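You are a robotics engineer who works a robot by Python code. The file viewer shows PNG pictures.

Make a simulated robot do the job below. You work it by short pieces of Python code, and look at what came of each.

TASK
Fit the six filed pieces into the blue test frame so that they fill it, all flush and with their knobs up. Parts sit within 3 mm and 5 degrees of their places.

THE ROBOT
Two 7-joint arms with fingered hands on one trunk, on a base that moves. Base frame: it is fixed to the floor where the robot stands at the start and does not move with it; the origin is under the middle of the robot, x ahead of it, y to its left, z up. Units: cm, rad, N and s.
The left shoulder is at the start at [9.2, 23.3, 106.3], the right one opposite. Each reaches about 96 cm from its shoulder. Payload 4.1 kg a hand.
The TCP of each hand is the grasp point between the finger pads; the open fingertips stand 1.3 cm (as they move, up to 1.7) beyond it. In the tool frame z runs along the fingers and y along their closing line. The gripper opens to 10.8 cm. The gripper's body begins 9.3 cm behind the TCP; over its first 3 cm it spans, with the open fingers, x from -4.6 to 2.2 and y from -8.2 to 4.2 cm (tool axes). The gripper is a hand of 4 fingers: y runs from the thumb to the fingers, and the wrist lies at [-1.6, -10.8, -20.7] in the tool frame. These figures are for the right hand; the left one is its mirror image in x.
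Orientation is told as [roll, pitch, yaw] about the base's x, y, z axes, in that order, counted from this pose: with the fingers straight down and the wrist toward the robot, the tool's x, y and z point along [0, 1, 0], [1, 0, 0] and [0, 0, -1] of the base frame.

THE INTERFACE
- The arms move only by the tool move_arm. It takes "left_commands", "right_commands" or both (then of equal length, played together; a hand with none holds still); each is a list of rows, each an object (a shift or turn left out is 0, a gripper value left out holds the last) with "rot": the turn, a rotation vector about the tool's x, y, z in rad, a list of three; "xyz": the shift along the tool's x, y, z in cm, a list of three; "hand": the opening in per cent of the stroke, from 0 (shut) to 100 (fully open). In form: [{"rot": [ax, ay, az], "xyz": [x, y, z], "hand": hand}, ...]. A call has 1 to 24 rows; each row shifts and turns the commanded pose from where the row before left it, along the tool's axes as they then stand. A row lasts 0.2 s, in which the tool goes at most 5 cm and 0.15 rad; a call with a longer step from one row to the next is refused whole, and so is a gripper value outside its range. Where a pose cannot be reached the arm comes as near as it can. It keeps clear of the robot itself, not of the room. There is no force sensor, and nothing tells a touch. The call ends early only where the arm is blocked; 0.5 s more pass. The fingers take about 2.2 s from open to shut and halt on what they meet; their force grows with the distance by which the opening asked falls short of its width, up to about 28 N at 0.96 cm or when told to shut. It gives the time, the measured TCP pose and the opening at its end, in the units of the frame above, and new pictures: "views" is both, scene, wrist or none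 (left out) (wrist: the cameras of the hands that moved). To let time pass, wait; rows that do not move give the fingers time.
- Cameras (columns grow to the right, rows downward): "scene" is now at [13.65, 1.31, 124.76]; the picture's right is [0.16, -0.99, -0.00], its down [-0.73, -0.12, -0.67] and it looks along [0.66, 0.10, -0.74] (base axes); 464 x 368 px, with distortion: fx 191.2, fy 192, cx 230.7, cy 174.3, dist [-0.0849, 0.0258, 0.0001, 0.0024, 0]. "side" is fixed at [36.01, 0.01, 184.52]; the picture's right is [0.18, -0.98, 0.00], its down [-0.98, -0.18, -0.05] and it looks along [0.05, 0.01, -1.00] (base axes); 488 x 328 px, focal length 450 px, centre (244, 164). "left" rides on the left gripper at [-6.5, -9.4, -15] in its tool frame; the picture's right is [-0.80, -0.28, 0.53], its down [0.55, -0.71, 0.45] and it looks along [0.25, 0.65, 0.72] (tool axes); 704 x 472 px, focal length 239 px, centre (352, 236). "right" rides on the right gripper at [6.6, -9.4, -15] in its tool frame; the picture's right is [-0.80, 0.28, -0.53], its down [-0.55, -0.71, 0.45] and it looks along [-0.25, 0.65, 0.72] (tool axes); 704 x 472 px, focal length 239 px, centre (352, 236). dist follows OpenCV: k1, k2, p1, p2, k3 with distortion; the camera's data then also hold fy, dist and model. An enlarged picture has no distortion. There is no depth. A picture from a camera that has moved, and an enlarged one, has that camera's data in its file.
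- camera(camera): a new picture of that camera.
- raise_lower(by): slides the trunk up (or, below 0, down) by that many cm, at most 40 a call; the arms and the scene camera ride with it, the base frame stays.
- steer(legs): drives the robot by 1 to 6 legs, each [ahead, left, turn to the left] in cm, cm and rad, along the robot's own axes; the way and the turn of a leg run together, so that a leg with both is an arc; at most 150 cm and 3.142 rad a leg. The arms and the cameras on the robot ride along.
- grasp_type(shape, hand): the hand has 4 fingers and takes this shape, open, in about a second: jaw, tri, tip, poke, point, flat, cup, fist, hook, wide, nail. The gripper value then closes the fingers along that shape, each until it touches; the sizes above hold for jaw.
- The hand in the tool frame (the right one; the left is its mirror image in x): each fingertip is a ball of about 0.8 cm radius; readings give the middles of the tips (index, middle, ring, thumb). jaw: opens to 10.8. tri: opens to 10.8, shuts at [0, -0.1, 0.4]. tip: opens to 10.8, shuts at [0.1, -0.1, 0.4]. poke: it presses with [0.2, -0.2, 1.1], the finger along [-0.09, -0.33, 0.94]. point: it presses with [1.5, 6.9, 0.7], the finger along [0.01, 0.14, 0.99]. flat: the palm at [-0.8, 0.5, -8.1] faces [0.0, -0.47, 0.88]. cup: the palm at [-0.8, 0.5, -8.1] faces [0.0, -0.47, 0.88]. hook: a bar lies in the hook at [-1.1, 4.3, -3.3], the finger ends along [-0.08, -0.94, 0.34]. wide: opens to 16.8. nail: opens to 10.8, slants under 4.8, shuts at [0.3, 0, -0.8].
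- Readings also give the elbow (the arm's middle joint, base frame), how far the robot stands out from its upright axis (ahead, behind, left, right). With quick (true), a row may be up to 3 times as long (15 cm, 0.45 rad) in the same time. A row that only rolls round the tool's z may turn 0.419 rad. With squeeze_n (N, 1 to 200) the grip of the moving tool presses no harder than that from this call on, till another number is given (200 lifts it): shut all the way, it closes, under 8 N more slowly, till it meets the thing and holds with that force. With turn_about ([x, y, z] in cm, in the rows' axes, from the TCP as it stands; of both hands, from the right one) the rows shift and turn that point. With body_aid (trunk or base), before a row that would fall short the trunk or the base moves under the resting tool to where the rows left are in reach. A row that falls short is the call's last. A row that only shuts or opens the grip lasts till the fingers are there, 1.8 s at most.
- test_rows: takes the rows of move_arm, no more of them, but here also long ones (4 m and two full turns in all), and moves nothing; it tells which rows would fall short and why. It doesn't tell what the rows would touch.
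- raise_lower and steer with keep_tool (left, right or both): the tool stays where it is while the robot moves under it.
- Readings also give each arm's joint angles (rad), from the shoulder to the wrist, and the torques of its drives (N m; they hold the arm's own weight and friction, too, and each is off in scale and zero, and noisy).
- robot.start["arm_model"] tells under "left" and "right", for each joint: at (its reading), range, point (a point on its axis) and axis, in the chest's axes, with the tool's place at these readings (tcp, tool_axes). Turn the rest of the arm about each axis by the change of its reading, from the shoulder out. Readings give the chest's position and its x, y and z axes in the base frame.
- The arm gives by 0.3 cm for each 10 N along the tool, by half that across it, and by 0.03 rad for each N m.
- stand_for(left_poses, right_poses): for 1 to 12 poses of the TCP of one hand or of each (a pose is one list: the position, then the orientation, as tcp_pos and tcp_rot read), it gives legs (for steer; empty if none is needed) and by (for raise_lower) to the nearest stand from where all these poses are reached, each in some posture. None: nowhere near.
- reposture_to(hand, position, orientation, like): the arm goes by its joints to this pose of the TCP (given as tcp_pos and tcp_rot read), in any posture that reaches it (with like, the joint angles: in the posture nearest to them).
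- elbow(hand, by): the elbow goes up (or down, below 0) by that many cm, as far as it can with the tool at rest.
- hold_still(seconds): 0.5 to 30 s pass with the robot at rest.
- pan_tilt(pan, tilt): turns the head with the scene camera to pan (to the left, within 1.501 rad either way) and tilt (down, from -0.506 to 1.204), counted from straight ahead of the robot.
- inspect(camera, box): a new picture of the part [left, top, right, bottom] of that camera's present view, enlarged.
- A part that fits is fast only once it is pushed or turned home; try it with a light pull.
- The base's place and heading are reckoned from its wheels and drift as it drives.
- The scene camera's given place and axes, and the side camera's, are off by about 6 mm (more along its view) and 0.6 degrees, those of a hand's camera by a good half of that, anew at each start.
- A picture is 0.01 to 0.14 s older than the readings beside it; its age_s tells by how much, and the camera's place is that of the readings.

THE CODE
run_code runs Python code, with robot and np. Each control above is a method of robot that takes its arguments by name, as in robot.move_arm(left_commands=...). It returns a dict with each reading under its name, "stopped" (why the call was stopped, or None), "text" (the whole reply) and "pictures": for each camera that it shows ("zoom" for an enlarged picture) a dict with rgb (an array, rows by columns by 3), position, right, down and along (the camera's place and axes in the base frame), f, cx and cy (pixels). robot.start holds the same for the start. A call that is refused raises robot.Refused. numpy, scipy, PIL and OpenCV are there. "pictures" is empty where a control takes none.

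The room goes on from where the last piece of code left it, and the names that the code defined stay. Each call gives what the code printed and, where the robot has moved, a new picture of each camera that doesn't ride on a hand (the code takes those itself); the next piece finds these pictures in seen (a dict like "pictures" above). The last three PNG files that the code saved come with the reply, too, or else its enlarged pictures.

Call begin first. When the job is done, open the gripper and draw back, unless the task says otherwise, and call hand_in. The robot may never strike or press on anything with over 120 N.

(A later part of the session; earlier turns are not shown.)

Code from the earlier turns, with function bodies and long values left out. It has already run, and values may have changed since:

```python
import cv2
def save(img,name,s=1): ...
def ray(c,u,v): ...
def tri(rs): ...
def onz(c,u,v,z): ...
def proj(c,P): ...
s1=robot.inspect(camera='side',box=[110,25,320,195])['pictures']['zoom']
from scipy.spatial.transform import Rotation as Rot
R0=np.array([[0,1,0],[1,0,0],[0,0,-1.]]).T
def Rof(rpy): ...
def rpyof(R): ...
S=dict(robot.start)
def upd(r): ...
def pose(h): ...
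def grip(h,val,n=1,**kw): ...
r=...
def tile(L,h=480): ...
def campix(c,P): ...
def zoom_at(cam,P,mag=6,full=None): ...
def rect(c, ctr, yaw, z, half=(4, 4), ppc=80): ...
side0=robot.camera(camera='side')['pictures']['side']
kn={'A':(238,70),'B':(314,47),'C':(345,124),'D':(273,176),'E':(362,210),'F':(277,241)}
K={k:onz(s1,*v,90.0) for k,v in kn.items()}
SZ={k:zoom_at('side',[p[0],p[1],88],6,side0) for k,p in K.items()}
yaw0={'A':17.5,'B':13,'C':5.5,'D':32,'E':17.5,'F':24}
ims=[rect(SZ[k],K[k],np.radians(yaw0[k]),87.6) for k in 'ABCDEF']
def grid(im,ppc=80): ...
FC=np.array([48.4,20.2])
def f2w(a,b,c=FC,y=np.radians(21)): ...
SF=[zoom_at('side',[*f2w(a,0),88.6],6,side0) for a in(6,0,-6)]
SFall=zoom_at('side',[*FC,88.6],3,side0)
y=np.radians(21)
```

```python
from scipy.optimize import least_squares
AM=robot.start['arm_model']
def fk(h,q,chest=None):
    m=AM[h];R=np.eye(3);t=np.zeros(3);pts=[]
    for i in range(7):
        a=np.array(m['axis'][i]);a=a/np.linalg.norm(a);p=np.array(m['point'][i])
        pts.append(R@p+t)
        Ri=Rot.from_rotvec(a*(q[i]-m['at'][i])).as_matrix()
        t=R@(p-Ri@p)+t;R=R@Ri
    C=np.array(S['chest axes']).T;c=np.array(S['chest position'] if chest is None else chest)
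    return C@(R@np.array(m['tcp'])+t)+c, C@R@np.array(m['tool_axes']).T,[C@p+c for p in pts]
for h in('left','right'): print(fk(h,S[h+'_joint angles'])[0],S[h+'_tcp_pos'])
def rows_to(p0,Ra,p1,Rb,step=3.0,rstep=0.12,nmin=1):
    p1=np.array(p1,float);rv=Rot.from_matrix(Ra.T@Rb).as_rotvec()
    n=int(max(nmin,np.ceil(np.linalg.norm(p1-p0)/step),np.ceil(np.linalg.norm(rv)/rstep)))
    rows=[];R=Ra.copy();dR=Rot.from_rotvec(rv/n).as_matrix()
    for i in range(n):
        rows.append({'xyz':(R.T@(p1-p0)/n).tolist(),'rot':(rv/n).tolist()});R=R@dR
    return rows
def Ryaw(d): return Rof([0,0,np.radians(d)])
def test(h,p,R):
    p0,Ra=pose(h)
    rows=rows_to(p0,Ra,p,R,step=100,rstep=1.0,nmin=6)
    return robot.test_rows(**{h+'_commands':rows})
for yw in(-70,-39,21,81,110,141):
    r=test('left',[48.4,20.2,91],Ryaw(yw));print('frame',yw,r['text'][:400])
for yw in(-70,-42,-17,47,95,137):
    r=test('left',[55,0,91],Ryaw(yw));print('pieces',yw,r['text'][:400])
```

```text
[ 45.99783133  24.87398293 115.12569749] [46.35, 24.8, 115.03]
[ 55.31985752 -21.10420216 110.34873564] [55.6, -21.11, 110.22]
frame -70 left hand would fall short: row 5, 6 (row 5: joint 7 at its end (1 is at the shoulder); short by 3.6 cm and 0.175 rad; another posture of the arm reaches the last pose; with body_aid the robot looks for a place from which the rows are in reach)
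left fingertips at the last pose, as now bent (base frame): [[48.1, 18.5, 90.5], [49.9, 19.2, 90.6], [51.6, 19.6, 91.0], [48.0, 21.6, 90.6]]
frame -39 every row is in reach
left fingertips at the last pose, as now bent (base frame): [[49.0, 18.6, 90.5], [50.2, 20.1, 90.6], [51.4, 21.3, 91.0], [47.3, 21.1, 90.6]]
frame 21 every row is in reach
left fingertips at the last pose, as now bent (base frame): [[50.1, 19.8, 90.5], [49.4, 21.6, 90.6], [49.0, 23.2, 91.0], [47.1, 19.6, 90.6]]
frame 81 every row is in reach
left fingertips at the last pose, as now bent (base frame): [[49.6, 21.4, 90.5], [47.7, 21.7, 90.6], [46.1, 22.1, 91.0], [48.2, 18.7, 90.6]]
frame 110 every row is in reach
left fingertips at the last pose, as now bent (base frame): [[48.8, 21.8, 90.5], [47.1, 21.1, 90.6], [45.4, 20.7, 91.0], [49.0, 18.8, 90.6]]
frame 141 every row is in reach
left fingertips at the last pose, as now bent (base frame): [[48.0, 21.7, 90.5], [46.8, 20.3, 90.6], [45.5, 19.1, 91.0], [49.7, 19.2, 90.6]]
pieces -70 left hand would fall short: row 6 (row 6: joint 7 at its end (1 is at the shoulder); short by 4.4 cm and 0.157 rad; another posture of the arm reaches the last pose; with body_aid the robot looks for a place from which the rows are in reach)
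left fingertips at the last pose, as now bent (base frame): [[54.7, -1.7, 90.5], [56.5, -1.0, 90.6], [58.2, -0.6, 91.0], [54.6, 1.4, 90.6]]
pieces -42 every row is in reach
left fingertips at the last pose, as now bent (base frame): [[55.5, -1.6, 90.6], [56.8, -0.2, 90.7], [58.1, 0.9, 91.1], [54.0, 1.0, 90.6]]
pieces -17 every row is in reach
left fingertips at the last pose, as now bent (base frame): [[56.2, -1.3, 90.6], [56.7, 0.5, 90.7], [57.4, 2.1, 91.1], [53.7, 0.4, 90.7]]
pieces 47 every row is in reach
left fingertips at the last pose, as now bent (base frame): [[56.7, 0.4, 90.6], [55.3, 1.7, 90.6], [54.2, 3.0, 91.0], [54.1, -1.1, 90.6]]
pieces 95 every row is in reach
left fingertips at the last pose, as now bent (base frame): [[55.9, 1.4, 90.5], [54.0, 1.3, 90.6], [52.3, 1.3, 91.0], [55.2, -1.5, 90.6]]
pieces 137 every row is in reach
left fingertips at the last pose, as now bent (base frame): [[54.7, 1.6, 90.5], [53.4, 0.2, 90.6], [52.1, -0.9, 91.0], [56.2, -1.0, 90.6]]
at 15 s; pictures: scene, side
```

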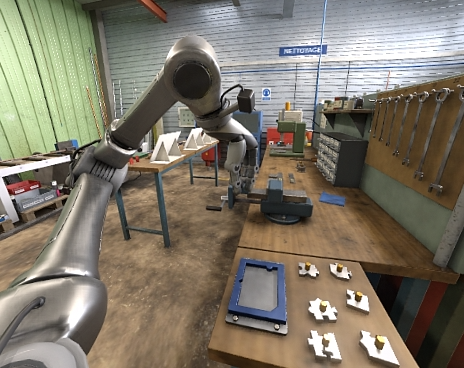

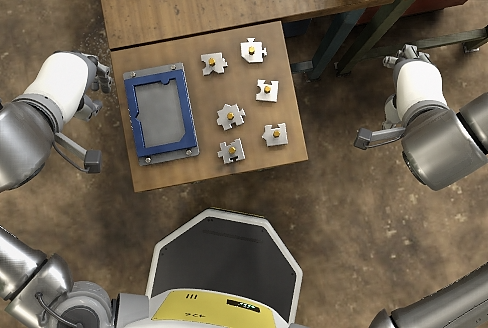

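```python
def goto(h,p,R,step=3.0,rstep=0.12,nmin=1,hand=None,**kw):
    p0,Ra=pose(h)
    rows=rows_to(p0,Ra,p,R,step,rstep,nmin)
    if hand is not None: rows[0]['hand']=hand
    for i in range(0,len(rows),24):
        r=upd(robot.move_arm(**{h+'_commands':rows[i:i+24]},**kw))
        if r.get('stopped'): print(r['text']);break
    p1,R1=pose(h)
    e=np.linalg.norm(p1-p);er=np.degrees(Rot.from_matrix(R1.T@R).magnitude())
    if e>0.3 or er>1: print('OFF',h,e,er,r['text'][:200])
    return r
def snap(cam):
    c=robot.camera(camera=cam)['pictures'][cam]; return c
upd(robot.grasp_type(shape='tip',hand='left'))
upd(robot.pan_tilt(pan=0.35,tilt=0.8))
goto('left',[47,27,97],Ryaw(21),hand=30)
print(pose('left')[0],S['left_tcp_rot'],S['left_joint angles'],S['chest position'])
c=snap('left');save(c['rgb'],'a.png',1.5)
z=zoom_at('left',[*FC,88.6],2.5,c);save(z['rgb'],'b.png',2)
print({a:(b if a!='rgb' else b.shape) for a,b in z.items()})
```

```text
[46.99 26.99 96.92] [-0.004, 0.003, 0.364] [1.311, 1.442, -0.768, 2.295, -1.801, 1.745, -1.679] [0.41, -0.03, 104.22]
{'position': array([ 40.54,  17.79, 112.03]), 'right': array([ 0.0202, -0.8483, -0.529 ]), 'down': array([-0.8559,  0.2588, -0.4476]), 'along': array([ 0.5166,  0.4619, -0.721 ]), 'f': 596.9, 'cx': 67.4, 'cy': 117.4, 'age_s': 0.063, 'rgb': (472, 704, 3)}
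at 19 s; pictures: scene, side, a.png, b.png
```

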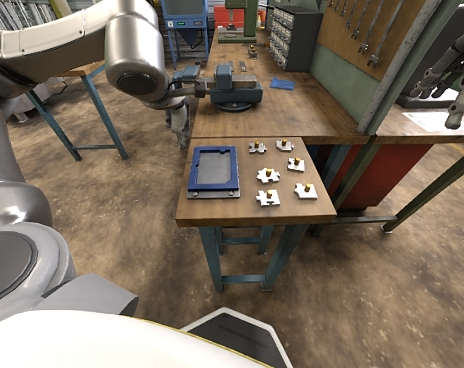

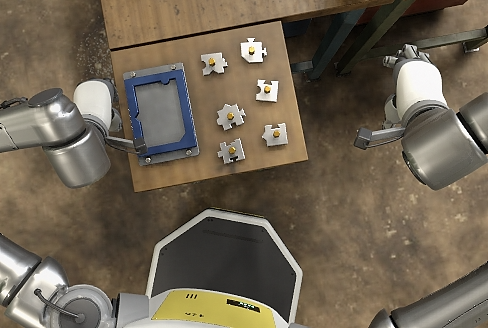

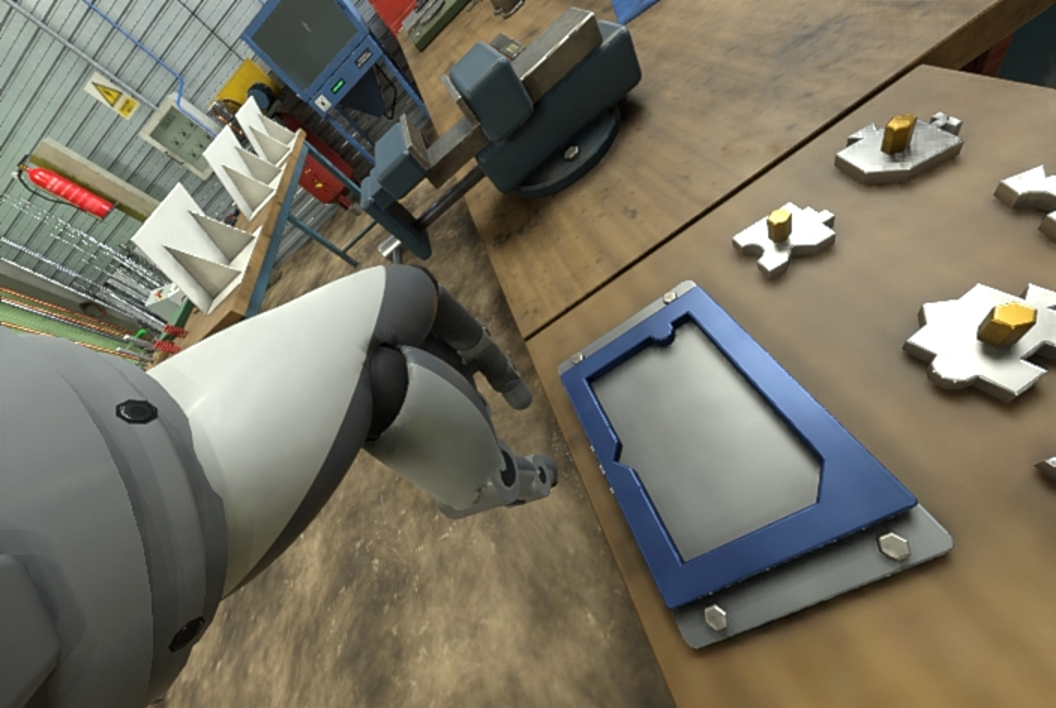

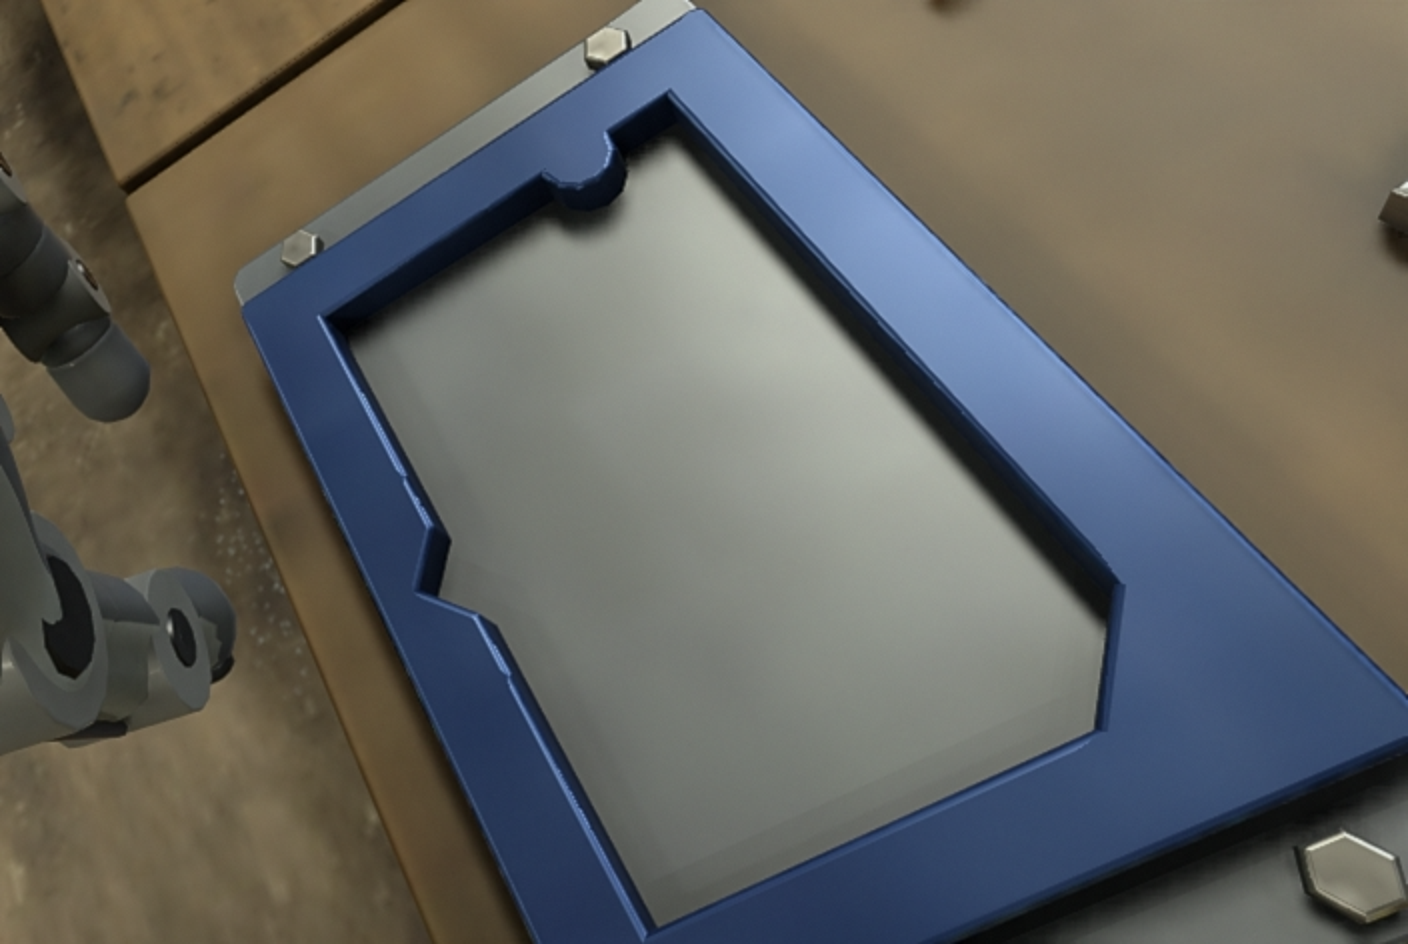

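```python
def tiles(cam,pts,mag=4):
    c=snap(cam);H,W=c['rgb'].shape[:2]
    uv=campix(c,pts);lo=np.clip(uv.min(0)-6,0,[W,H]);hi=np.clip(uv.max(0)+6,0,[W,H])
    w=int(W/mag);h=int(H/mag)
    nx=int(np.ceil((hi[0]-lo[0])/(w-6)));ny=int(np.ceil((hi[1]-lo[1])/(h-6)))
    out=[]
    for i in range(max(nx,1)):
        for j in range(max(ny,1)):
            u=(lo[0]+hi[0]-w)/2 if nx<=1 else lo[0]+(hi[0]-lo[0]-w)*i/(nx-1)
            v=(lo[1]+hi[1]-h)/2 if ny<=1 else lo[1]+(hi[1]-lo[1]-h)*j/(ny-1)
            u=int(np.clip(u,0,W-w));v=int(np.clip(v,0,H-h))
            out.append(robot.inspect(camera=cam,box=[u,v,u+w,v+h])['pictures']['zoom'])
    return c,out
def mosaic(ts):
    f=ts[0]['f']
    x0=min(-t['cx']*f/t['f'] for t in ts);y0=min(-t['cy']*f/t['f'] for t in ts)
    x1=max((t['rgb'].shape[1]-t['cx'])*f/t['f'] for t in ts);y1=max((t['rgb'].shape[0]-t['cy'])*f/t['f'] for t in ts)
    W,H=int(x1-x0),int(y1-y0);acc=np.zeros((H,W,3));ws=np.zeros((H,W))
    U,V=np.meshgrid(np.arange(W)+.5+x0,np.arange(H)+.5+y0)
    for t in ts:
        h,w=t['rgb'].shape[:2];u=(U*t['f']/f+t['cx']-.5).astype(np.float32);v=(V*t['f']/f+t['cy']-.5).astype(np.float32)
        wt=np.clip(np.minimum(np.minimum(u+.5,w-.5-u),np.minimum(v+.5,h-.5-v)),0,20)
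        acc+=cv2.remap(t['rgb'],u,v,cv2.INTER_CUBIC,borderMode=cv2.BORDER_REPLICATE)*wt[...,None];ws+=wt
    m={k:v for k,v in ts[0].items() if k!='rgb'};m['cx']=-x0;m['cy']=-y0
    m['rgb']=(acc/np.maximum(ws,1e-6)[...,None]).astype(np.uint8);return m
def view(cam,pts,mag=4):
    c,ts=tiles(cam,pts,mag);m=mosaic(ts);m['cam']=cam;m['full']=c
    if cam in('left','right'): m['tcp']=pose(cam)
    return m
FP=np.array([[*f2w(a,b),88.5] for a in(-8.6,8.6) for b in(-6.2,7)])
V=[]
V.append(view('left',FP))
def rel(yaw,dx,dy): # tcp so that the frame middle is at tool (dx,dy)
    R=Ryaw(yaw);return FC-(R@np.array([dx,dy,0]))[:2]
for yw,dx,dy,zz in [(-39,-8,-1,97),(-5,-8,-5,99),(50,-8,2,96),(81,-8,-2,96),(120,-8,-2,97)]:
    p=rel(yw,dx,dy);goto('left',[*p,zz],Ryaw(yw));print(yw,pose('left')[0],S['left_tcp_rot'],S['left_joint angles'],S['chest position'])
    V.append(view('left',FP));print(V[-1]['rgb'].shape)
save(tile([v['rgb'] for v in V[:3]],500),'a.png');save(tile([v['rgb'] for v in V[3:]],500),'b.png')
```

```text
OFF left 0.3693067567567748 2.111475104479876 t: 21.6
left_tcp_pos: [53.89, 25.81, 97.18]
left_tcp_rot: [0.003, 0.002, -0.644]
left_opening: 3.31
left_shape: tip
left_fingertips: [[-0.13, 2.28, 0.41], [0.89, -0.42, -5.1], [2.73, -0.71, -5.88], [0
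-39 [53.89 25.81 97.18] [0.003, 0.002, -0.644] [1.049, 1.435, -0.639, 1.929, -1.47, 1.223, -3.014] [0.41, 0.17, 103.8]
(792, 1076, 3)
-5 [54.21 27.78 98.98] [0.002, -0.004, -0.081] [1.197, 1.454, -0.677, 2.023, -1.726, 1.443, -2.351] [0.35, 0.13, 103.57]
(1000, 1272, 3)
50 [41.05 23.83 95.88] [-0.005, 0.002, 0.869] [1.679, 1.236, -1.154, 2.388, -1.607, 2.014, -0.846] [0.5, -0.03, 104.14]
(812, 764, 3)
81 [40.84 23.32 96.09] [0.003, -0.007, 1.416] [1.932, 1.133, -1.562, 2.229, -1.367, 1.963, -0.335] [0.4, -0.02, 104.36]
(1080, 1088, 3)
120 [40.34 17.92 96.96] [0.005, 0.001, 2.092] [2.155, 0.955, -1.92, 2.004, -0.942, 1.768, 0.138] [0.37, 0.01, 104.33]
(864, 1251, 3)
at 29 s; pictures: scene, side, a.png, b.png
```

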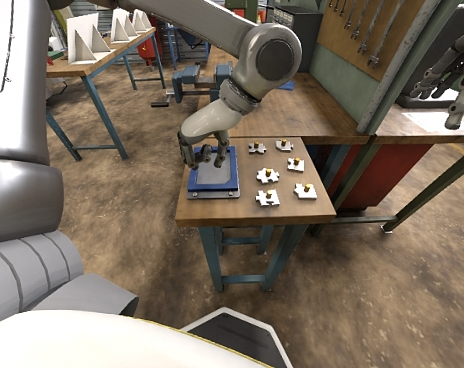

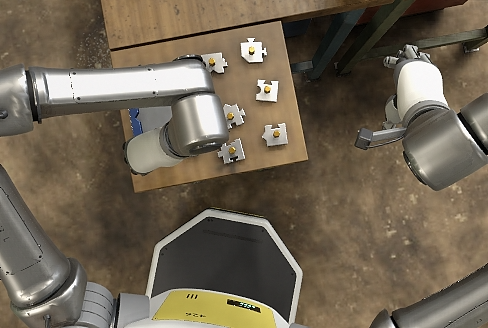

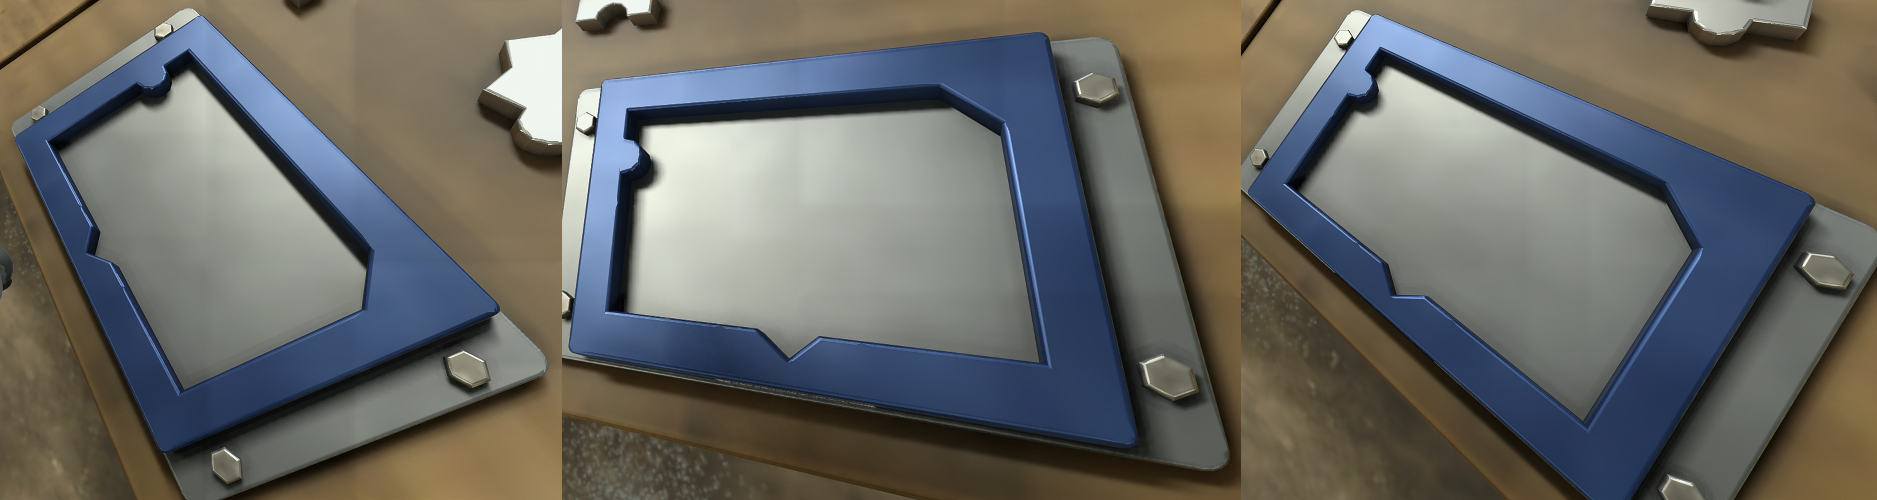

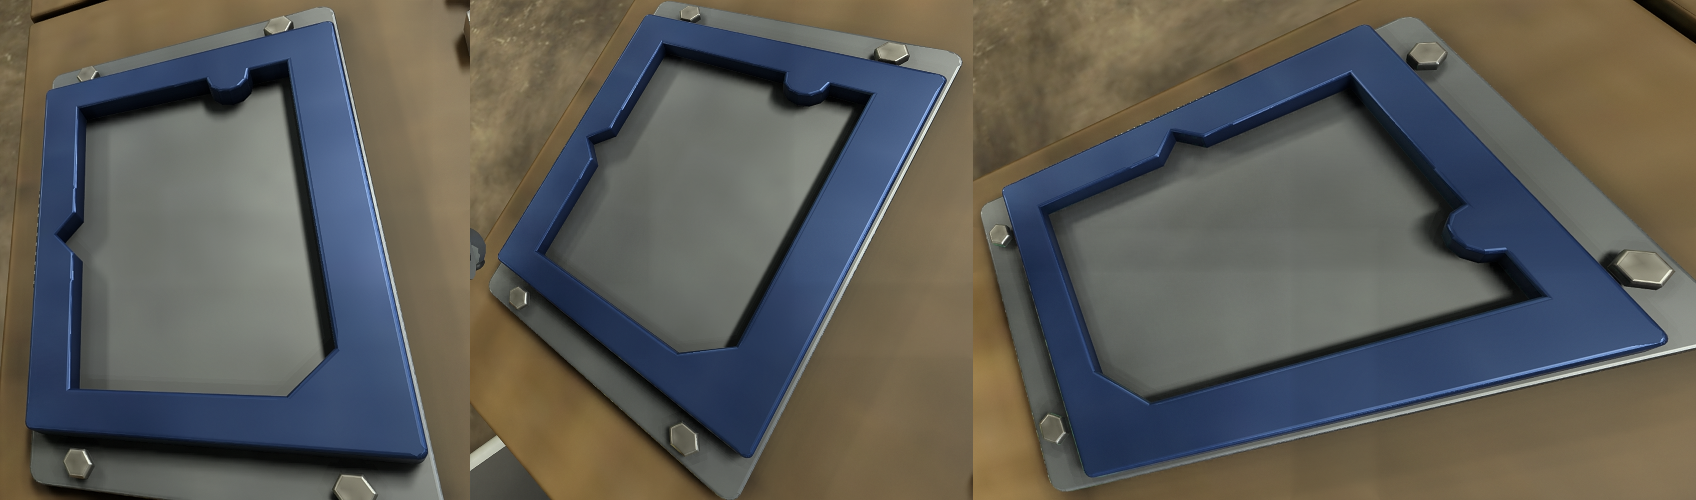

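```python
from scipy.ndimage import map_coordinates,gaussian_filter1d
def camR(c): 
    M=np.array([c['right'],c['down'],c['along']]).T
    u,s,vt=np.linalg.svd(M);return u@vt
for v in V:
    p,R=v['tcp'];print(np.round(R.T@(v['position']-p),3),np.round(Rot.from_matrix(R.T@camR(v)).as_rotvec(),4))
def adj(c,d):
    R=camR(c);m=dict(c);m['position']=np.array(c['position'])+R@d[:3];R=R@Rot.from_rotvec(d[3:]).as_matrix()
    m['right'],m['down'],m['along']=R.T;return m
def Rz(a): c,s=np.cos(a),np.sin(a);return np.array([[c,-s,0],[s,c,0],[0,0,1.]])
def frame_segs(g):
    La,Lb,Oa,Ob,ch,tw,td=g[:7]
    pb=-Lb/2
    segs=[((La,Lb),(La,pb+0.85)),((La,pb-0.85),(La,-Lb)),((La,-Lb),(-La+ch,-Lb)),((-La+ch,-Lb),(-La,-Lb+ch)),((-La,-Lb+ch),(-La,Lb)),((-La,Lb),(-tw,Lb)),((-tw,Lb),(0,Lb+td)),((0,Lb+td),(tw,Lb)),((tw,Lb),(La,Lb)),
      ((Oa,-Ob),(Oa,Ob)),((Oa,Ob),(-Oa,Ob)),((-Oa,Ob),(-Oa,-Ob)),((-Oa,-Ob),(Oa,-Ob))]
    return np.array(segs)
g0=np.array([6.87,4.61,8.45,6.36,1.58,1.0,0.92,1.2,0.07])
fp0=np.array([*f2w(-0.05,0.37),88.6,np.radians(21)])
def frame_samples(g,fp,cpos):
    sg=frame_segs(g);out=[]
    cl=Rz(fp[3]).T@(cpos-fp[:3])
    for i,(a,b) in enumerate(sg):
        L=np.linalg.norm(b-a);t=(b-a)/L;n=np.array([t[1],-t[0]])
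        mg=0.45 if L>2.5 else 0.3
        for s in np.arange(mg,L-mg,0.15):
            p=a+t*s;d=(cl[:2]-p)@n/cl[2]
            if d>0.03:
                if i>=9: continue
                # floor edge: must not be hidden
                q=p+(cl[:2]-p)*g[7]/cl[2]
                if s<1 and (q-a)@t<0.2 or L-s<1 and (q-a)@t>L-0.2: continue
                out.append((i,s/L,1))
            elif d<-0.03: out.append((i,s/L,0))
    return np.array(out)
def frame_pts(g,fp,sm):
    sg=frame_segs(g)[sm[:,0].astype(int)];a,b=sg[:,0],sg[:,1];p=a+(b-a)*sm[:,1:2];t=(b-a)/np.linalg.norm(b-a,axis=1)[:,None]
    z=np.where(sm[:,2]>0,-g[7],-g[8])
    P=np.c_[p,z]@Rz(fp[3]).T+fp[:3];T=np.c_[t,0*z]@Rz(fp[3]).T;N=np.c_[t[:,1],-t[:,0],0*z]@Rz(fp[3]).T
    return P,T,N
def imnorm(c,P,T,N):
    uv=proj(c,P);t=proj(c,P+T*0.01)-uv;t/=np.linalg.norm(t,axis=1)[:,None];n=np.c_[t[:,1],-t[:,0]]
    sg=np.sign(((proj(c,P+N*0.01)-uv)*n).sum(1));n*=sg[:,None]
    ppc=c['f']/((P-c['position'])@c['along'])
    return uv,t,n,ppc
def profiles(img,uv,t,n,r,w=2):
    s=np.arange(-r,r+.01,0.5);acc=0
    for k in range(-w,w+1):
        q=uv[:,None,:]+n[:,None,:]*s[None,:,None]+t[:,None,:]*k-0.5
        acc=acc+map_coordinates(img,[q[...,1],q[...,0]],order=1,mode='nearest')
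    return s,acc/(2*w+1)
def peak(s,G):
    i=np.clip(G.argmax(1),1,len(s)-2);j=np.arange(len(G));a,b,c_=G[j,i-1],G[j,i],G[j,i+1]
    d=np.clip(0.5*(a-c_)/np.minimum(a-2*b+c_,-1e-9),-1,1)
    return s[i]+d*0.5,b,(G.argmax(1)>0)&(G.argmax(1)<len(s)-1)
def frame_meas(c,g,fp,rcm,thr=1.5):
    sm=frame_samples(g,fp,c['position']);P,T,N=frame_pts(g,fp,sm);uv,t,n,ppc=imnorm(c,P,T,N)
    im=c['rgb'].astype(float);r=max(4,int(rcm*np.median(ppc)))
    s,pr=profiles(im[...,2]-im[...,0],uv,t,n,r)
    G=-gaussian_filter1d(pr,2.0,axis=1,order=1)*2
    o,st,ok=peak(s,G);H,W=im.shape[:2];m=uv+n*o[:,None]
    k=np.clip(((o+r)*2).astype(int)-7,0,len(s)-1);ins=pr[np.arange(len(o)),k]
    k=np.clip(((o+r)*2).astype(int)+7,0,len(s)-1);outs=pr[np.arange(len(o)),k]
    ok&=(st>thr)&(m[:,0]>4)&(m[:,0]<W-4)&(m[:,1]>4)&(m[:,1]<H-4)&(ins>10)&(outs<ins*0.45)
    return dict(sm=sm[ok],m=m[ok],n=n[ok],ppc=ppc[ok],w=np.where(sm[ok,2]>0,0.5,1.0))
def frame_res(c,g,fp,M):
    P,_,_=frame_pts(g,fp,M['sm']);return ((proj(c,P)-M['m'])*M['n']).sum(1)/M['ppc']*M['w']
# free pose per view first
D=[np.zeros(6) for v in V]
for i,v in enumerate(V):
    for rcm in(0.9,0.5,0.25,0.12):
        M=frame_meas(adj(v,D[i]),g0,fp0,rcm)
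        s=least_squares(lambda d:np.r_[frame_res(adj(v,d),g0,fp0,M)/0.02,d[:3]/0.3,d[3:]/0.01],D[i],loss='soft_l1');D[i]=s.x
    print(i,len(M['m']),np.round(D[i],4),np.std(frame_res(adj(v,D[i]),g0,fp0,M)))
```

```text
[ -6.361  -9.348 -15.057] [-0.6002 -0.8401 -2.4678]
[ -6.386  -9.295 -14.971] [-0.5981 -0.837  -2.4668]
[ -6.407  -9.41  -15.121] [-0.5979 -0.8385 -2.467 ]
[ -6.312  -9.359 -15.14 ] [-0.5974 -0.8405 -2.4667]
[ -6.516  -9.124 -14.954] [-0.6007 -0.8375 -2.4684]
[ -6.535  -9.127 -15.124] [-0.5955 -0.8409 -2.4668]
0 525 [ 0.0889  0.5166 -0.9732  0.0054  0.0018  0.0021] 0.012218872578948159
1 510 [ 5.3780e-01 -2.7100e-01 -1.3021e+00 -2.6000e-03 -3.0000e-04  3.1000e-03] 0.011143780970022544
2 612 [ 0.6654  0.3976 -1.2428  0.0072 -0.0053  0.0053] 0.016809261982301094
3 418 [-0.3128  0.3509 -0.7651  0.0029  0.0034 -0.0009] 0.011328217217638915
4 484 [-5.262e-01  1.625e-01 -6.717e-01 -6.000e-04 -4.000e-04  5.400e-03] 0.013343310601009245
5 504 [-5.377e-01 -1.449e-01 -2.680e-01 -2.900e-03  4.000e-04  3.600e-03] 0.010030370560095554
at 29 s; pictures: none, as the robot has not moved
```

```python
VS=[dict(SFall,cam='side')]
g=g0.copy();fp=fp0.copy();dl=np.zeros(6)
Ms=[frame_meas(adj(v,D[i]),g0,fp0,0.12) for i,v in enumerate(V)]
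nV=len(V)
def unpack(x): return x[:9],x[9:13],x[13:19],x[19:].reshape(-1,6)
def resid(x):
    g,fp,dl,e=unpack(x);r=[]
    for v,M,ei in zip(V,Ms,e): r.append(frame_res(adj(v,dl+ei),g,fp,M)/0.04)
    r+= [dl[:3]/0.4,dl[3:]/0.007,(e[:,:3]/0.03).ravel(),(e[:,3:]/0.0015).ravel(),(g-g0)/0.2]
    return np.concatenate(r)
x=np.r_[g,fp,dl,np.zeros(6*nV)]
for it in range(2):
    s=least_squares(resid,x,loss='soft_l1' if it else 'linear',x_scale='jac');x=s.x;g,fp,dl,e=unpack(x)
    Ms=[frame_meas(adj(v,dl+e[i]),g,fp,0.1) for i,v in enumerate(V)]
np.set_printoptions(precision=4,suppress=True,linewidth=150)
print(g,fp,np.degrees(fp[3]),dl);print(e)
print([np.std(frame_res(adj(v,dl+e[i]),g,fp,Ms[i])).round(4) for i,v in enumerate(V)])
r=robot.camera(camera='left');print(r.keys())
for i in range(3):
    r=upd(robot.hold_still(seconds=0.5));c=snap('left');p,R=pose('left');print(p,S['left_tcp_rot'],c['position'],R.T@(c['position']-p))
```

```text
[7.1295 4.7731 8.7947 6.649  1.6605 1.0374 0.9357 1.2352 0.0348] [48.9647 20.6116 87.0161  0.3648] 20.899431613002573 [ 0.3438  0.1606 -0.4143 -0.001   0.0029  0.0053]
[[-0.0043  0.0126  0.0474 -0.0003  0.0024  0.0016]
 [-0.0207 -0.0296 -0.2026 -0.0004 -0.0013 -0.0013]
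 [ 0.03    0.0251  0.0552  0.0024  0.0017  0.0004]
 [ 0.001  -0.014  -0.0545 -0.0006  0.0002 -0.001 ]
 [-0.0324 -0.0105 -0.0364  0.0009 -0.0015  0.0013]
 [ 0.0342  0.0154  0.0505 -0.001  -0.0004 -0.0005]]
[np.float64(0.0061), np.float64(0.0073), np.float64(0.0109), np.float64(0.0047), np.float64(0.0094), np.float64(0.0059)]
dict_keys(['stopped', 'text', 'taken', 'pictures'])
[40.41 18.02 96.86] [0.006, 0.001, 2.092] [ 50.68  13.24 111.96] [ -6.4356  -9.2741 -15.1296]
[40.38 18.02 96.9 ] [0.005, 0.001, 2.092] [ 50.66  13.23 112.01] [ -6.4544  -9.2878 -15.1332]
[40.38 18.02 96.9 ] [0.005, 0.001, 2.092] [ 50.65  13.23 112.01] [ -6.4457  -9.2828 -15.1331]
at 30 s; pictures: scene, side
```

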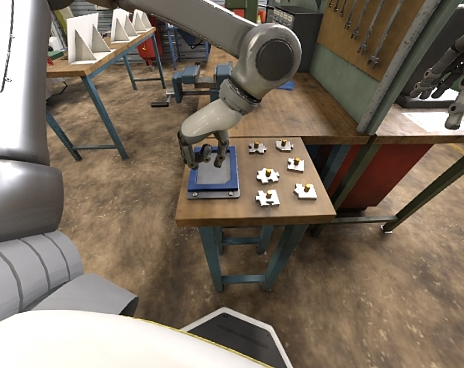

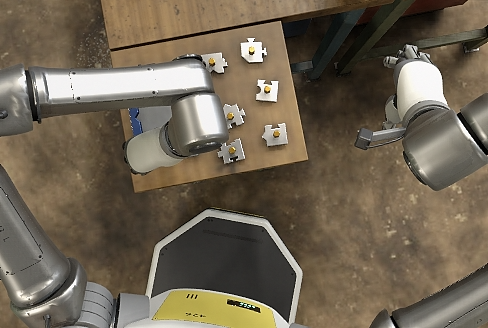

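```python
def settle(t=0.8): return upd(robot.hold_still(seconds=t))
FP=np.array([[*f2w(a,b),87.8] for a in(-9,9) for b in(-6.4,7.2)])
V2=[view('left',FP)]
def Rt(yw,rx=0,ry=0): return Ryaw(yw)@Rot.from_rotvec(np.radians([rx,ry,0])).as_matrix()
def aim(R,dx,dy,dz):  # frame middle at tool (dx,dy,dz)
    return np.array([48.7,20.5,87.8])-R@np.array([dx,dy,dz])
for yw,rx,ry,dx,dy,dz in [(95,0,0,-7,4,8),(70,0,0,-8,0,22),(45,-25,0,-8,3,14),(30,0,25,-9,0,16),(30,0,0,-6,-12,9),(21,0,0,-9,5,7),(10,20,-15,-9,-3,14),(0,0,0,-10,0,24),(-25,0,0,-8,-3,8)]:
    R=Rt(yw,rx,ry);p=aim(R,dx,dy,dz)
    t=test('left',p,R)['text']
    if 'every row' not in t or p[2]<94: print('skip',yw,p,t[:150]);continue
    goto('left',p,R);settle();print(yw,pose('left')[0],S['left_tcp_rot'],S['chest position'])
    V2.append(view('left',FP))
save(tile([v['rgb'] for v in V2[:5]],350),'a.png');save(tile([v['rgb'] for v in V2[5:]],350),'b.png')
for v in V2:
    p,R=v['tcp'];print(np.round(R.T@(v['position']-p),3),np.round(Rot.from_matrix(R.T@camR(v)).as_rotvec(),4))
```

```text
95 [41.96 15.89 95.83] [0.002, -0.002, 1.655] [0.37, -0.0, 104.28]
OFF left 0.30364633618563747 0.4248820395006873 t: 33.8
left_tcp_pos: [41.2, 23.12, 109.52]
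left_tcp_rot: [-0.004, -0.005, 1.218]
left_opening: 3.3
left_shape: tip
left_fingertips: [[-0.13, 2.28, 0.41], [0.89, -0.42, -5.1], [2.73, -0.71, -5.88], [0
70 [ 41.26  23.21 109.71] [-0.004, 0.001, 1.22] [0.44, -0.06, 104.28]
skip 45 [36.9369 20.0506 99.2205] left hand would fall short: row 6 (row 6: joint 4 at its end (1 is at the shoulder); short by 0.9 cm and 0.052 rad; the last pose is in reach with the
30 [ 47.96  21.85 106.27] [0.44, -0.006, 0.529] [0.47, -0.09, 104.33]
30 [56.3  31.65 96.66] [-0.003, 0.006, 0.526] [0.45, 0.0, 104.26]
21 [40.58 27.09 94.95] [-0.003, -0.004, 0.366] [0.37, 0.08, 104.34]
OFF left 0.3211041320894674 0.42754848683704827 t: 45.0
left_tcp_pos: [53.83, 33.62, 96.94]
left_tcp_rot: [-0.274, 0.35, 0.121]
left_opening: 3.3
left_shape: tip
left_fingertips: [[-0.13, 2.28, 0.41], [0.89, -0.42, -5.1], [2.73, -0.71, -5.88], [0.1
10 [53.84 33.63 96.93] [-0.274, 0.35, 0.121] [0.41, 0.12, 104.39]
0 [ 48.58  30.42 111.91] [0.001, 0.003, 0.004] [0.34, 0.05, 104.16]
-25 [54.83 26.61 96.06] [0.0, 0.0, -0.438] [0.39, 0.08, 104.22]
[ -6.446  -9.283 -15.133] [-0.5946 -0.8362 -2.4671]
[ -6.61   -9.281 -15.082] [-0.5984 -0.8407 -2.468 ]
[ -6.458  -9.238 -14.815] [-0.6011 -0.8371 -2.4686]
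[ -6.517  -9.274 -15.056] [-0.5964 -0.8372 -2.468 ]
[ -6.248  -9.266 -15.236] [-0.5967 -0.8408 -2.4664]
[ -6.575  -9.392 -15.108] [-0.6013 -0.8381 -2.466 ]
[ -6.378  -9.471 -15.228] [-0.5975 -0.8421 -2.4684]
[ -6.527  -9.542 -15.078] [-0.5965 -0.8378 -2.4662]
[ -6.485  -9.485 -14.94 ] [-0.5964 -0.8387 -2.4665]
at 51 s; pictures: scene, side, b.png
```

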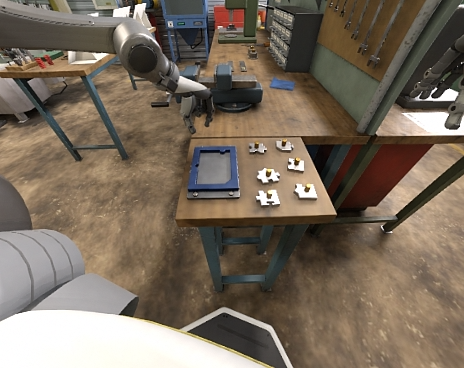

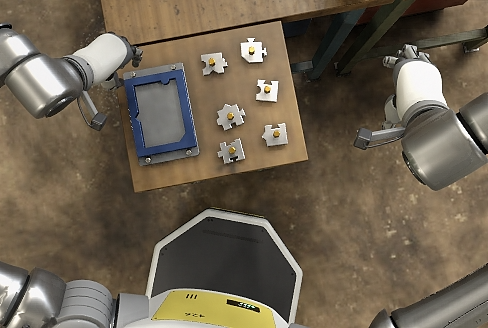

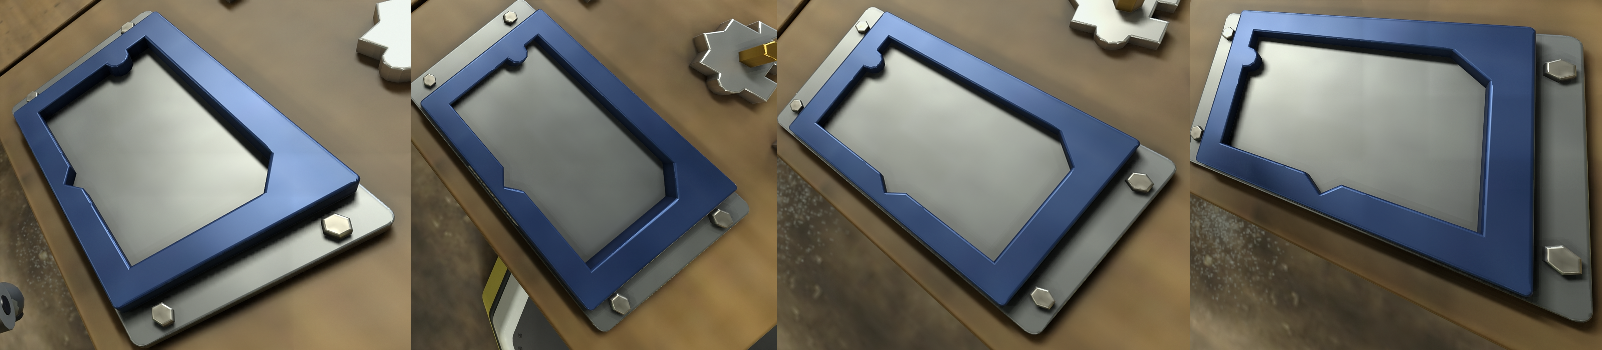

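```python
VA=V+V2
gA=g.copy();fpA=fp.copy()
def pnp_frame(v,g,fp,d0,rs=(0.7,0.4,0.2,0.1),pp=0.3,pr=0.01):
    d=d0.copy()
    for rcm in rs:
        M=frame_meas(adj(v,d),g,fp,rcm)
        s=least_squares(lambda d:np.r_[frame_res(adj(v,d),g,fp,M)/0.02,(d-d0)[:3]/pp,(d-d0)[3:]/pr],d,loss='soft_l1');d=s.x
    return d,M
DM=[pnp_frame(v,g,fp,dl) for v in VA]
Ms=[m for d,m in DM]
print([(len(m['m']),np.std(frame_res(adj(v,d),g,fp,m)).round(3)) for v,(d,m) in zip(VA,DM)])
tm=np.mean([v['tcp'][1].T@(v['position']-v['tcp'][0]) for v in V2],0)
Rm=Rot.from_matrix([v['tcp'][1].T@camR(v) for v in V2]).mean().as_matrix()
def viatcp(v,al=1.0):
    p,R=v['tcp'];m=dict(v);m['position']=p+R@tm;m['right'],m['down'],m['along']=(R@Rm).T
    if al!=1:
        m['position']=al*m['position']+(1-al)*v['position']
        m['right'],m['down'],m['along']=Rot.from_matrix([R@Rm,camR(v)]).mean([al,1-al]).as_matrix().T
    return m
def bundle(VV,Ms,sp=0.08,sr=0.002):
    n=len(VV)
    def resid(x):
        g,fp,dl,e=unpack(x);r=[]
        for v,M,ei in zip(VV,Ms,e): r.append(frame_res(adj(v,dl+ei),g,fp,M)/0.03)
        r+= [dl[:3]/0.4,dl[3:]/0.007,(e[:,:3]/sp).ravel(),(e[:,3:]/sr).ravel(),(g-gA)/0.5]
        return np.concatenate(r)
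    s=least_squares(resid,np.r_[gA,fpA,dl,np.zeros(6*n)],x_scale='jac')
    sd=np.sqrt(np.diag(np.linalg.inv(s.jac.T@s.jac)))
    return unpack(s.x),unpack(sd)
for al in(0,0.5,1):
    (g_,fp_,dl_,e_),sd=bundle([viatcp(v,al) if al else v for v in VA],Ms)
    print(al,g_,fp_,dl_);print(' e rms old',e_[:6].std(0),' new',e_[6:].std(0));print(' sd',sd[0][:2],sd[1],sd[2])
```

```text
[(563, np.float64(0.006)), (532, np.float64(0.007)), (642, np.float64(0.011)), (437, np.float64(0.005)), (504, np.float64(0.009)), (525, np.float64(0.006)), (525, np.float64(0.006)), (522, np.float64(0.006)), (480, np.float64(0.007)), (444, np.float64(0.005)), (328, np.float64(0.005)), (517, np.float64(0.012)), (535, np.float64(0.008)), (445, np.float64(0.008)), (512, np.float64(0.007))]
0 [6.9637 4.6611 8.5905 6.4959 1.6232 1.0177 0.9178 1.2157 0.0543] [48.9821 20.5458 87.9008  0.3714] [ 0.2295 -0.1565 -0.5395 -0.0046  0.      0.0001]
 e rms old [0.0398 0.0818 0.0784 0.0015 0.0019 0.001 ]  new [0.05   0.0621 0.0642 0.0011 0.0009 0.0007]
 sd [0.0228 0.0153] [0.0315 0.0305 0.3785 0.0026] [0.0879 0.0686 0.1283 0.0015 0.0013 0.002 ]
0.5 [6.9698 4.6654 8.5987 6.5023 1.6246 1.019  0.9189 1.2158 0.0542] [49.0105 20.4887 87.9528  0.3684] [ 0.196  -0.1965 -0.5937 -0.003   0.0011  0.0022]
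 e rms old [0.0414 0.0635 0.0557 0.0014 0.0018 0.0008]  new [0.0263 0.051  0.0392 0.001  0.0007 0.0003]
 sd [0.0228 0.0153] [0.0315 0.0306 0.3784 0.0026] [0.0879 0.0686 0.1282 0.0015 0.0013 0.002 ]
1 [6.9761 4.6699 8.6072 6.5089 1.6261 1.0202 0.92   1.2159 0.0542] [49.0389 20.4317 88.0041  0.3654] [ 0.1623 -0.2363 -0.6481 -0.0015  0.0022  0.0044]
 e rms old [0.0564 0.0533 0.0661 0.0015 0.0018 0.0006]  new [0.0468 0.0548 0.0603 0.0012 0.001  0.0006]
 sd [0.0228 0.0153] [0.0315 0.0306 0.3784 0.0026] [0.0879 0.0685 0.1281 0.0015 0.0013 0.002 ]
at 51 s; pictures: none, as the robot has not moved
```

```python
(g,fp,dl,e_),sd=bundle([viatcp(v,0.5) for v in VA],Ms)
goto('left',[50,25,102],Ryaw(21))
for sh in['tip','tri','jaw']:
    upd(robot.grasp_type(shape=sh,hand='left'))
    for v in[40,30,24,20,16,12,6,0]:
        grip('left',v);r=settle(0.5);ft=np.array(r['left_fingertips'])
        print(sh,v,r['left_opening'],ft[0],ft[1],ft[3])
upd(robot.grasp_type(shape='tip',hand='left'));grip('left',30)
```

```text
OFF left 0.3479942528261046 0.40606441987587616 t: 52.8
left_tcp_pos: [50.11, 24.99, 101.67]
left_tcp_rot: [-0.001, -0.007, 0.367]
left_opening: 3.3
left_shape: tip
left_fingertips: [[-0.13, 2.28, 0.41], [0.89, -0.42, -5.1], [2.73, -0.71, -5.88], [
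tip 40 4.38 [0.05 2.9  0.37] [ 0.87 -0.38 -4.99] [ 0.25 -3.04  0.3 ]
tip 30 3.05 [-0.07  2.39  0.46] [ 0.83 -0.41 -5.01] [ 0.18 -2.48  0.34]
tip 24 2.3 [-0.04  1.96  0.53] [ 0.83 -0.41 -5.01] [ 0.1  -2.13  0.29]
tip 20 1.91 [-0.02  1.89  0.49] [ 0.83 -0.41 -5.01] [ 0.15 -1.95  0.31]
tip 16 1.39 [-0.07  1.54  0.44] [ 0.92 -0.4  -4.99] [-0.03 -1.75  0.27]
tip 12 1.1 [0.02 1.35 0.48] [ 0.92 -0.4  -4.99] [-0.02 -1.47  0.32]
tip 6 0.78 [-0.11  0.95  0.42] [ 0.86 -0.43 -5.  ] [-0.08 -1.11  0.33]
tip 0 0.0 [-0.18  0.51  0.33] [ 0.87 -0.38 -5.67] [-0.22 -0.33  0.21]
tri 40 4.34 [-0.91  2.92  0.51] [0.9  2.84 0.42] [ 0.2  -2.95  0.2 ]
tri 30 3.16 [-1.01  2.38  0.43] [0.87 2.38 0.45] [ 0.13 -2.47  0.34]
tri 24 2.6 [-1.03  1.94  0.44] [0.91 2.   0.36] [ 0.07 -2.17  0.32]
tri 20 1.9 [-0.97  1.88  0.52] [0.94 1.79 0.45] [ 0.07 -1.95  0.25]
tri 16 1.63 [-0.98  1.64  0.5 ] [0.86 1.62 0.45] [ 0.   -1.76  0.25]
tri 12 1.46 [-0.92  1.38  0.37] [0.87 1.35 0.48] [ 0.   -1.53  0.32]
tri 6 0.44 [-0.92  1.08  0.43] [0.92 1.07 0.54] [-0.1  -0.99  0.38]
tri 0 0.0 [-1.15  0.89  0.6 ] [ 0.98 -0.63  0.01] [-0.36  0.64 -0.13]
jaw 40 4.35 [-0.86  2.95  0.34] [1.   2.91 0.45] [ 0.2  -2.97  0.34]
jaw 30 3.35 [-0.76  2.46  0.42] [0.98 2.42 0.43] [ 0.23 -2.39  0.24]
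jaw 24 2.42 [-0.96  2.05  0.34] [1.   2.12 0.39] [ 0.11 -2.27  0.45]
jaw 20 2.19 [-0.86  1.84  0.41] [1.04 1.81 0.42] [ 0.13 -1.9   0.34]
jaw 16 1.61 [-0.9   1.63  0.4 ] [1.03 1.58 0.4 ] [ 0.03 -1.69  0.35]
jaw 12 1.36 [-0.88  1.47  0.47] [1.06 1.43 0.4 ] [ 0.06 -1.53  0.23]
jaw 6 0.62 [-0.84  1.09  0.34] [1.   1.06 0.54] [-0.1  -1.15  0.27]
jaw 0 0.0 [-0.96  0.81  0.49] [ 1.02 -0.25  0.11] [-0.24  0.19  0.07]
at 99 s; pictures: scene, side
```

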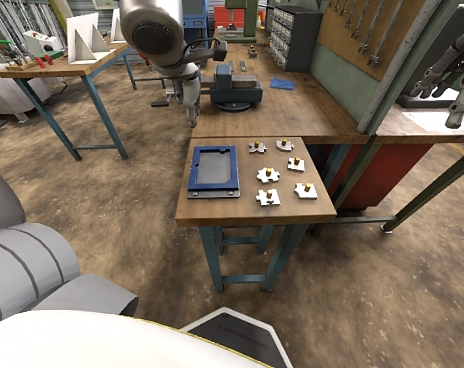

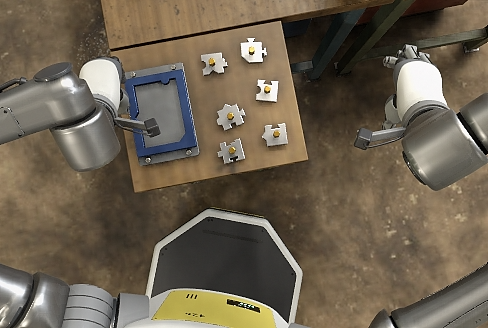

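```python
def box3(c,h,z0,z1): return np.array([[c[0]+a,c[1]+b,z] for a in(-h,h) for b in(-h,h) for z in(z0,z1)])
def avgcam(v,d=None):
    m=viatcp(v,0.5);return adj(m,dl if d is None else d)
PV=[]
for p,yw in [((51,12,97),21),((64,10,97),10),((52,2,97),75)]:
    goto('left',p,Ryaw(yw));settle()
    c=snap('left');vs={}
    for k in 'ABCDEF':
        uv=campix(c,[*K[k][:2],87.3])
        if 40<uv[0]<680 and 30<uv[1]<445: vs[k]=view('left',box3(K[k],3.6,86,89.5),5)
    vs['frame']=view('left',FP,2) if yw==21 else None
    PV.append(vs);print(p,list(vs))
    save(c['rgb'],f'v{len(PV)}.png',1.5)
```

```text
(51, 12, 97) ['A', 'B', 'C', 'D', 'E', 'F', 'frame']
OFF left 0.31968734726291315 0.5690063394523994 t: 103.2
left_tcp_pos: [63.83, 10.02, 96.73]
left_tcp_rot: [-0.003, 0.0, 0.184]
left_opening: 3.24
left_shape: tip
left_fingertips: [[0.08, 2.44, 0.39], [0.88, -0.46, -5.09], [2.79, -0.79, -6.11], [0.
(64, 10, 97) ['A', 'B', 'C', 'frame']
OFF left 0.47138094997570434 0.23606818201100402 t: 106.6
left_tcp_pos: [52.1, 2.21, 97.41]
left_tcp_rot: [-0.002, 0.003, 1.307]
left_opening: 3.24
left_shape: tip
left_fingertips: [[0.08, 2.44, 0.39], [0.88, -0.46, -5.09], [2.79, -0.79, -6.11], [0.
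(52, 2, 97) ['A', 'B', 'C', 'D', 'E', 'F', 'frame']
at 107 s; pictures: scene, side, v1.png, v2.png, v3.png
```

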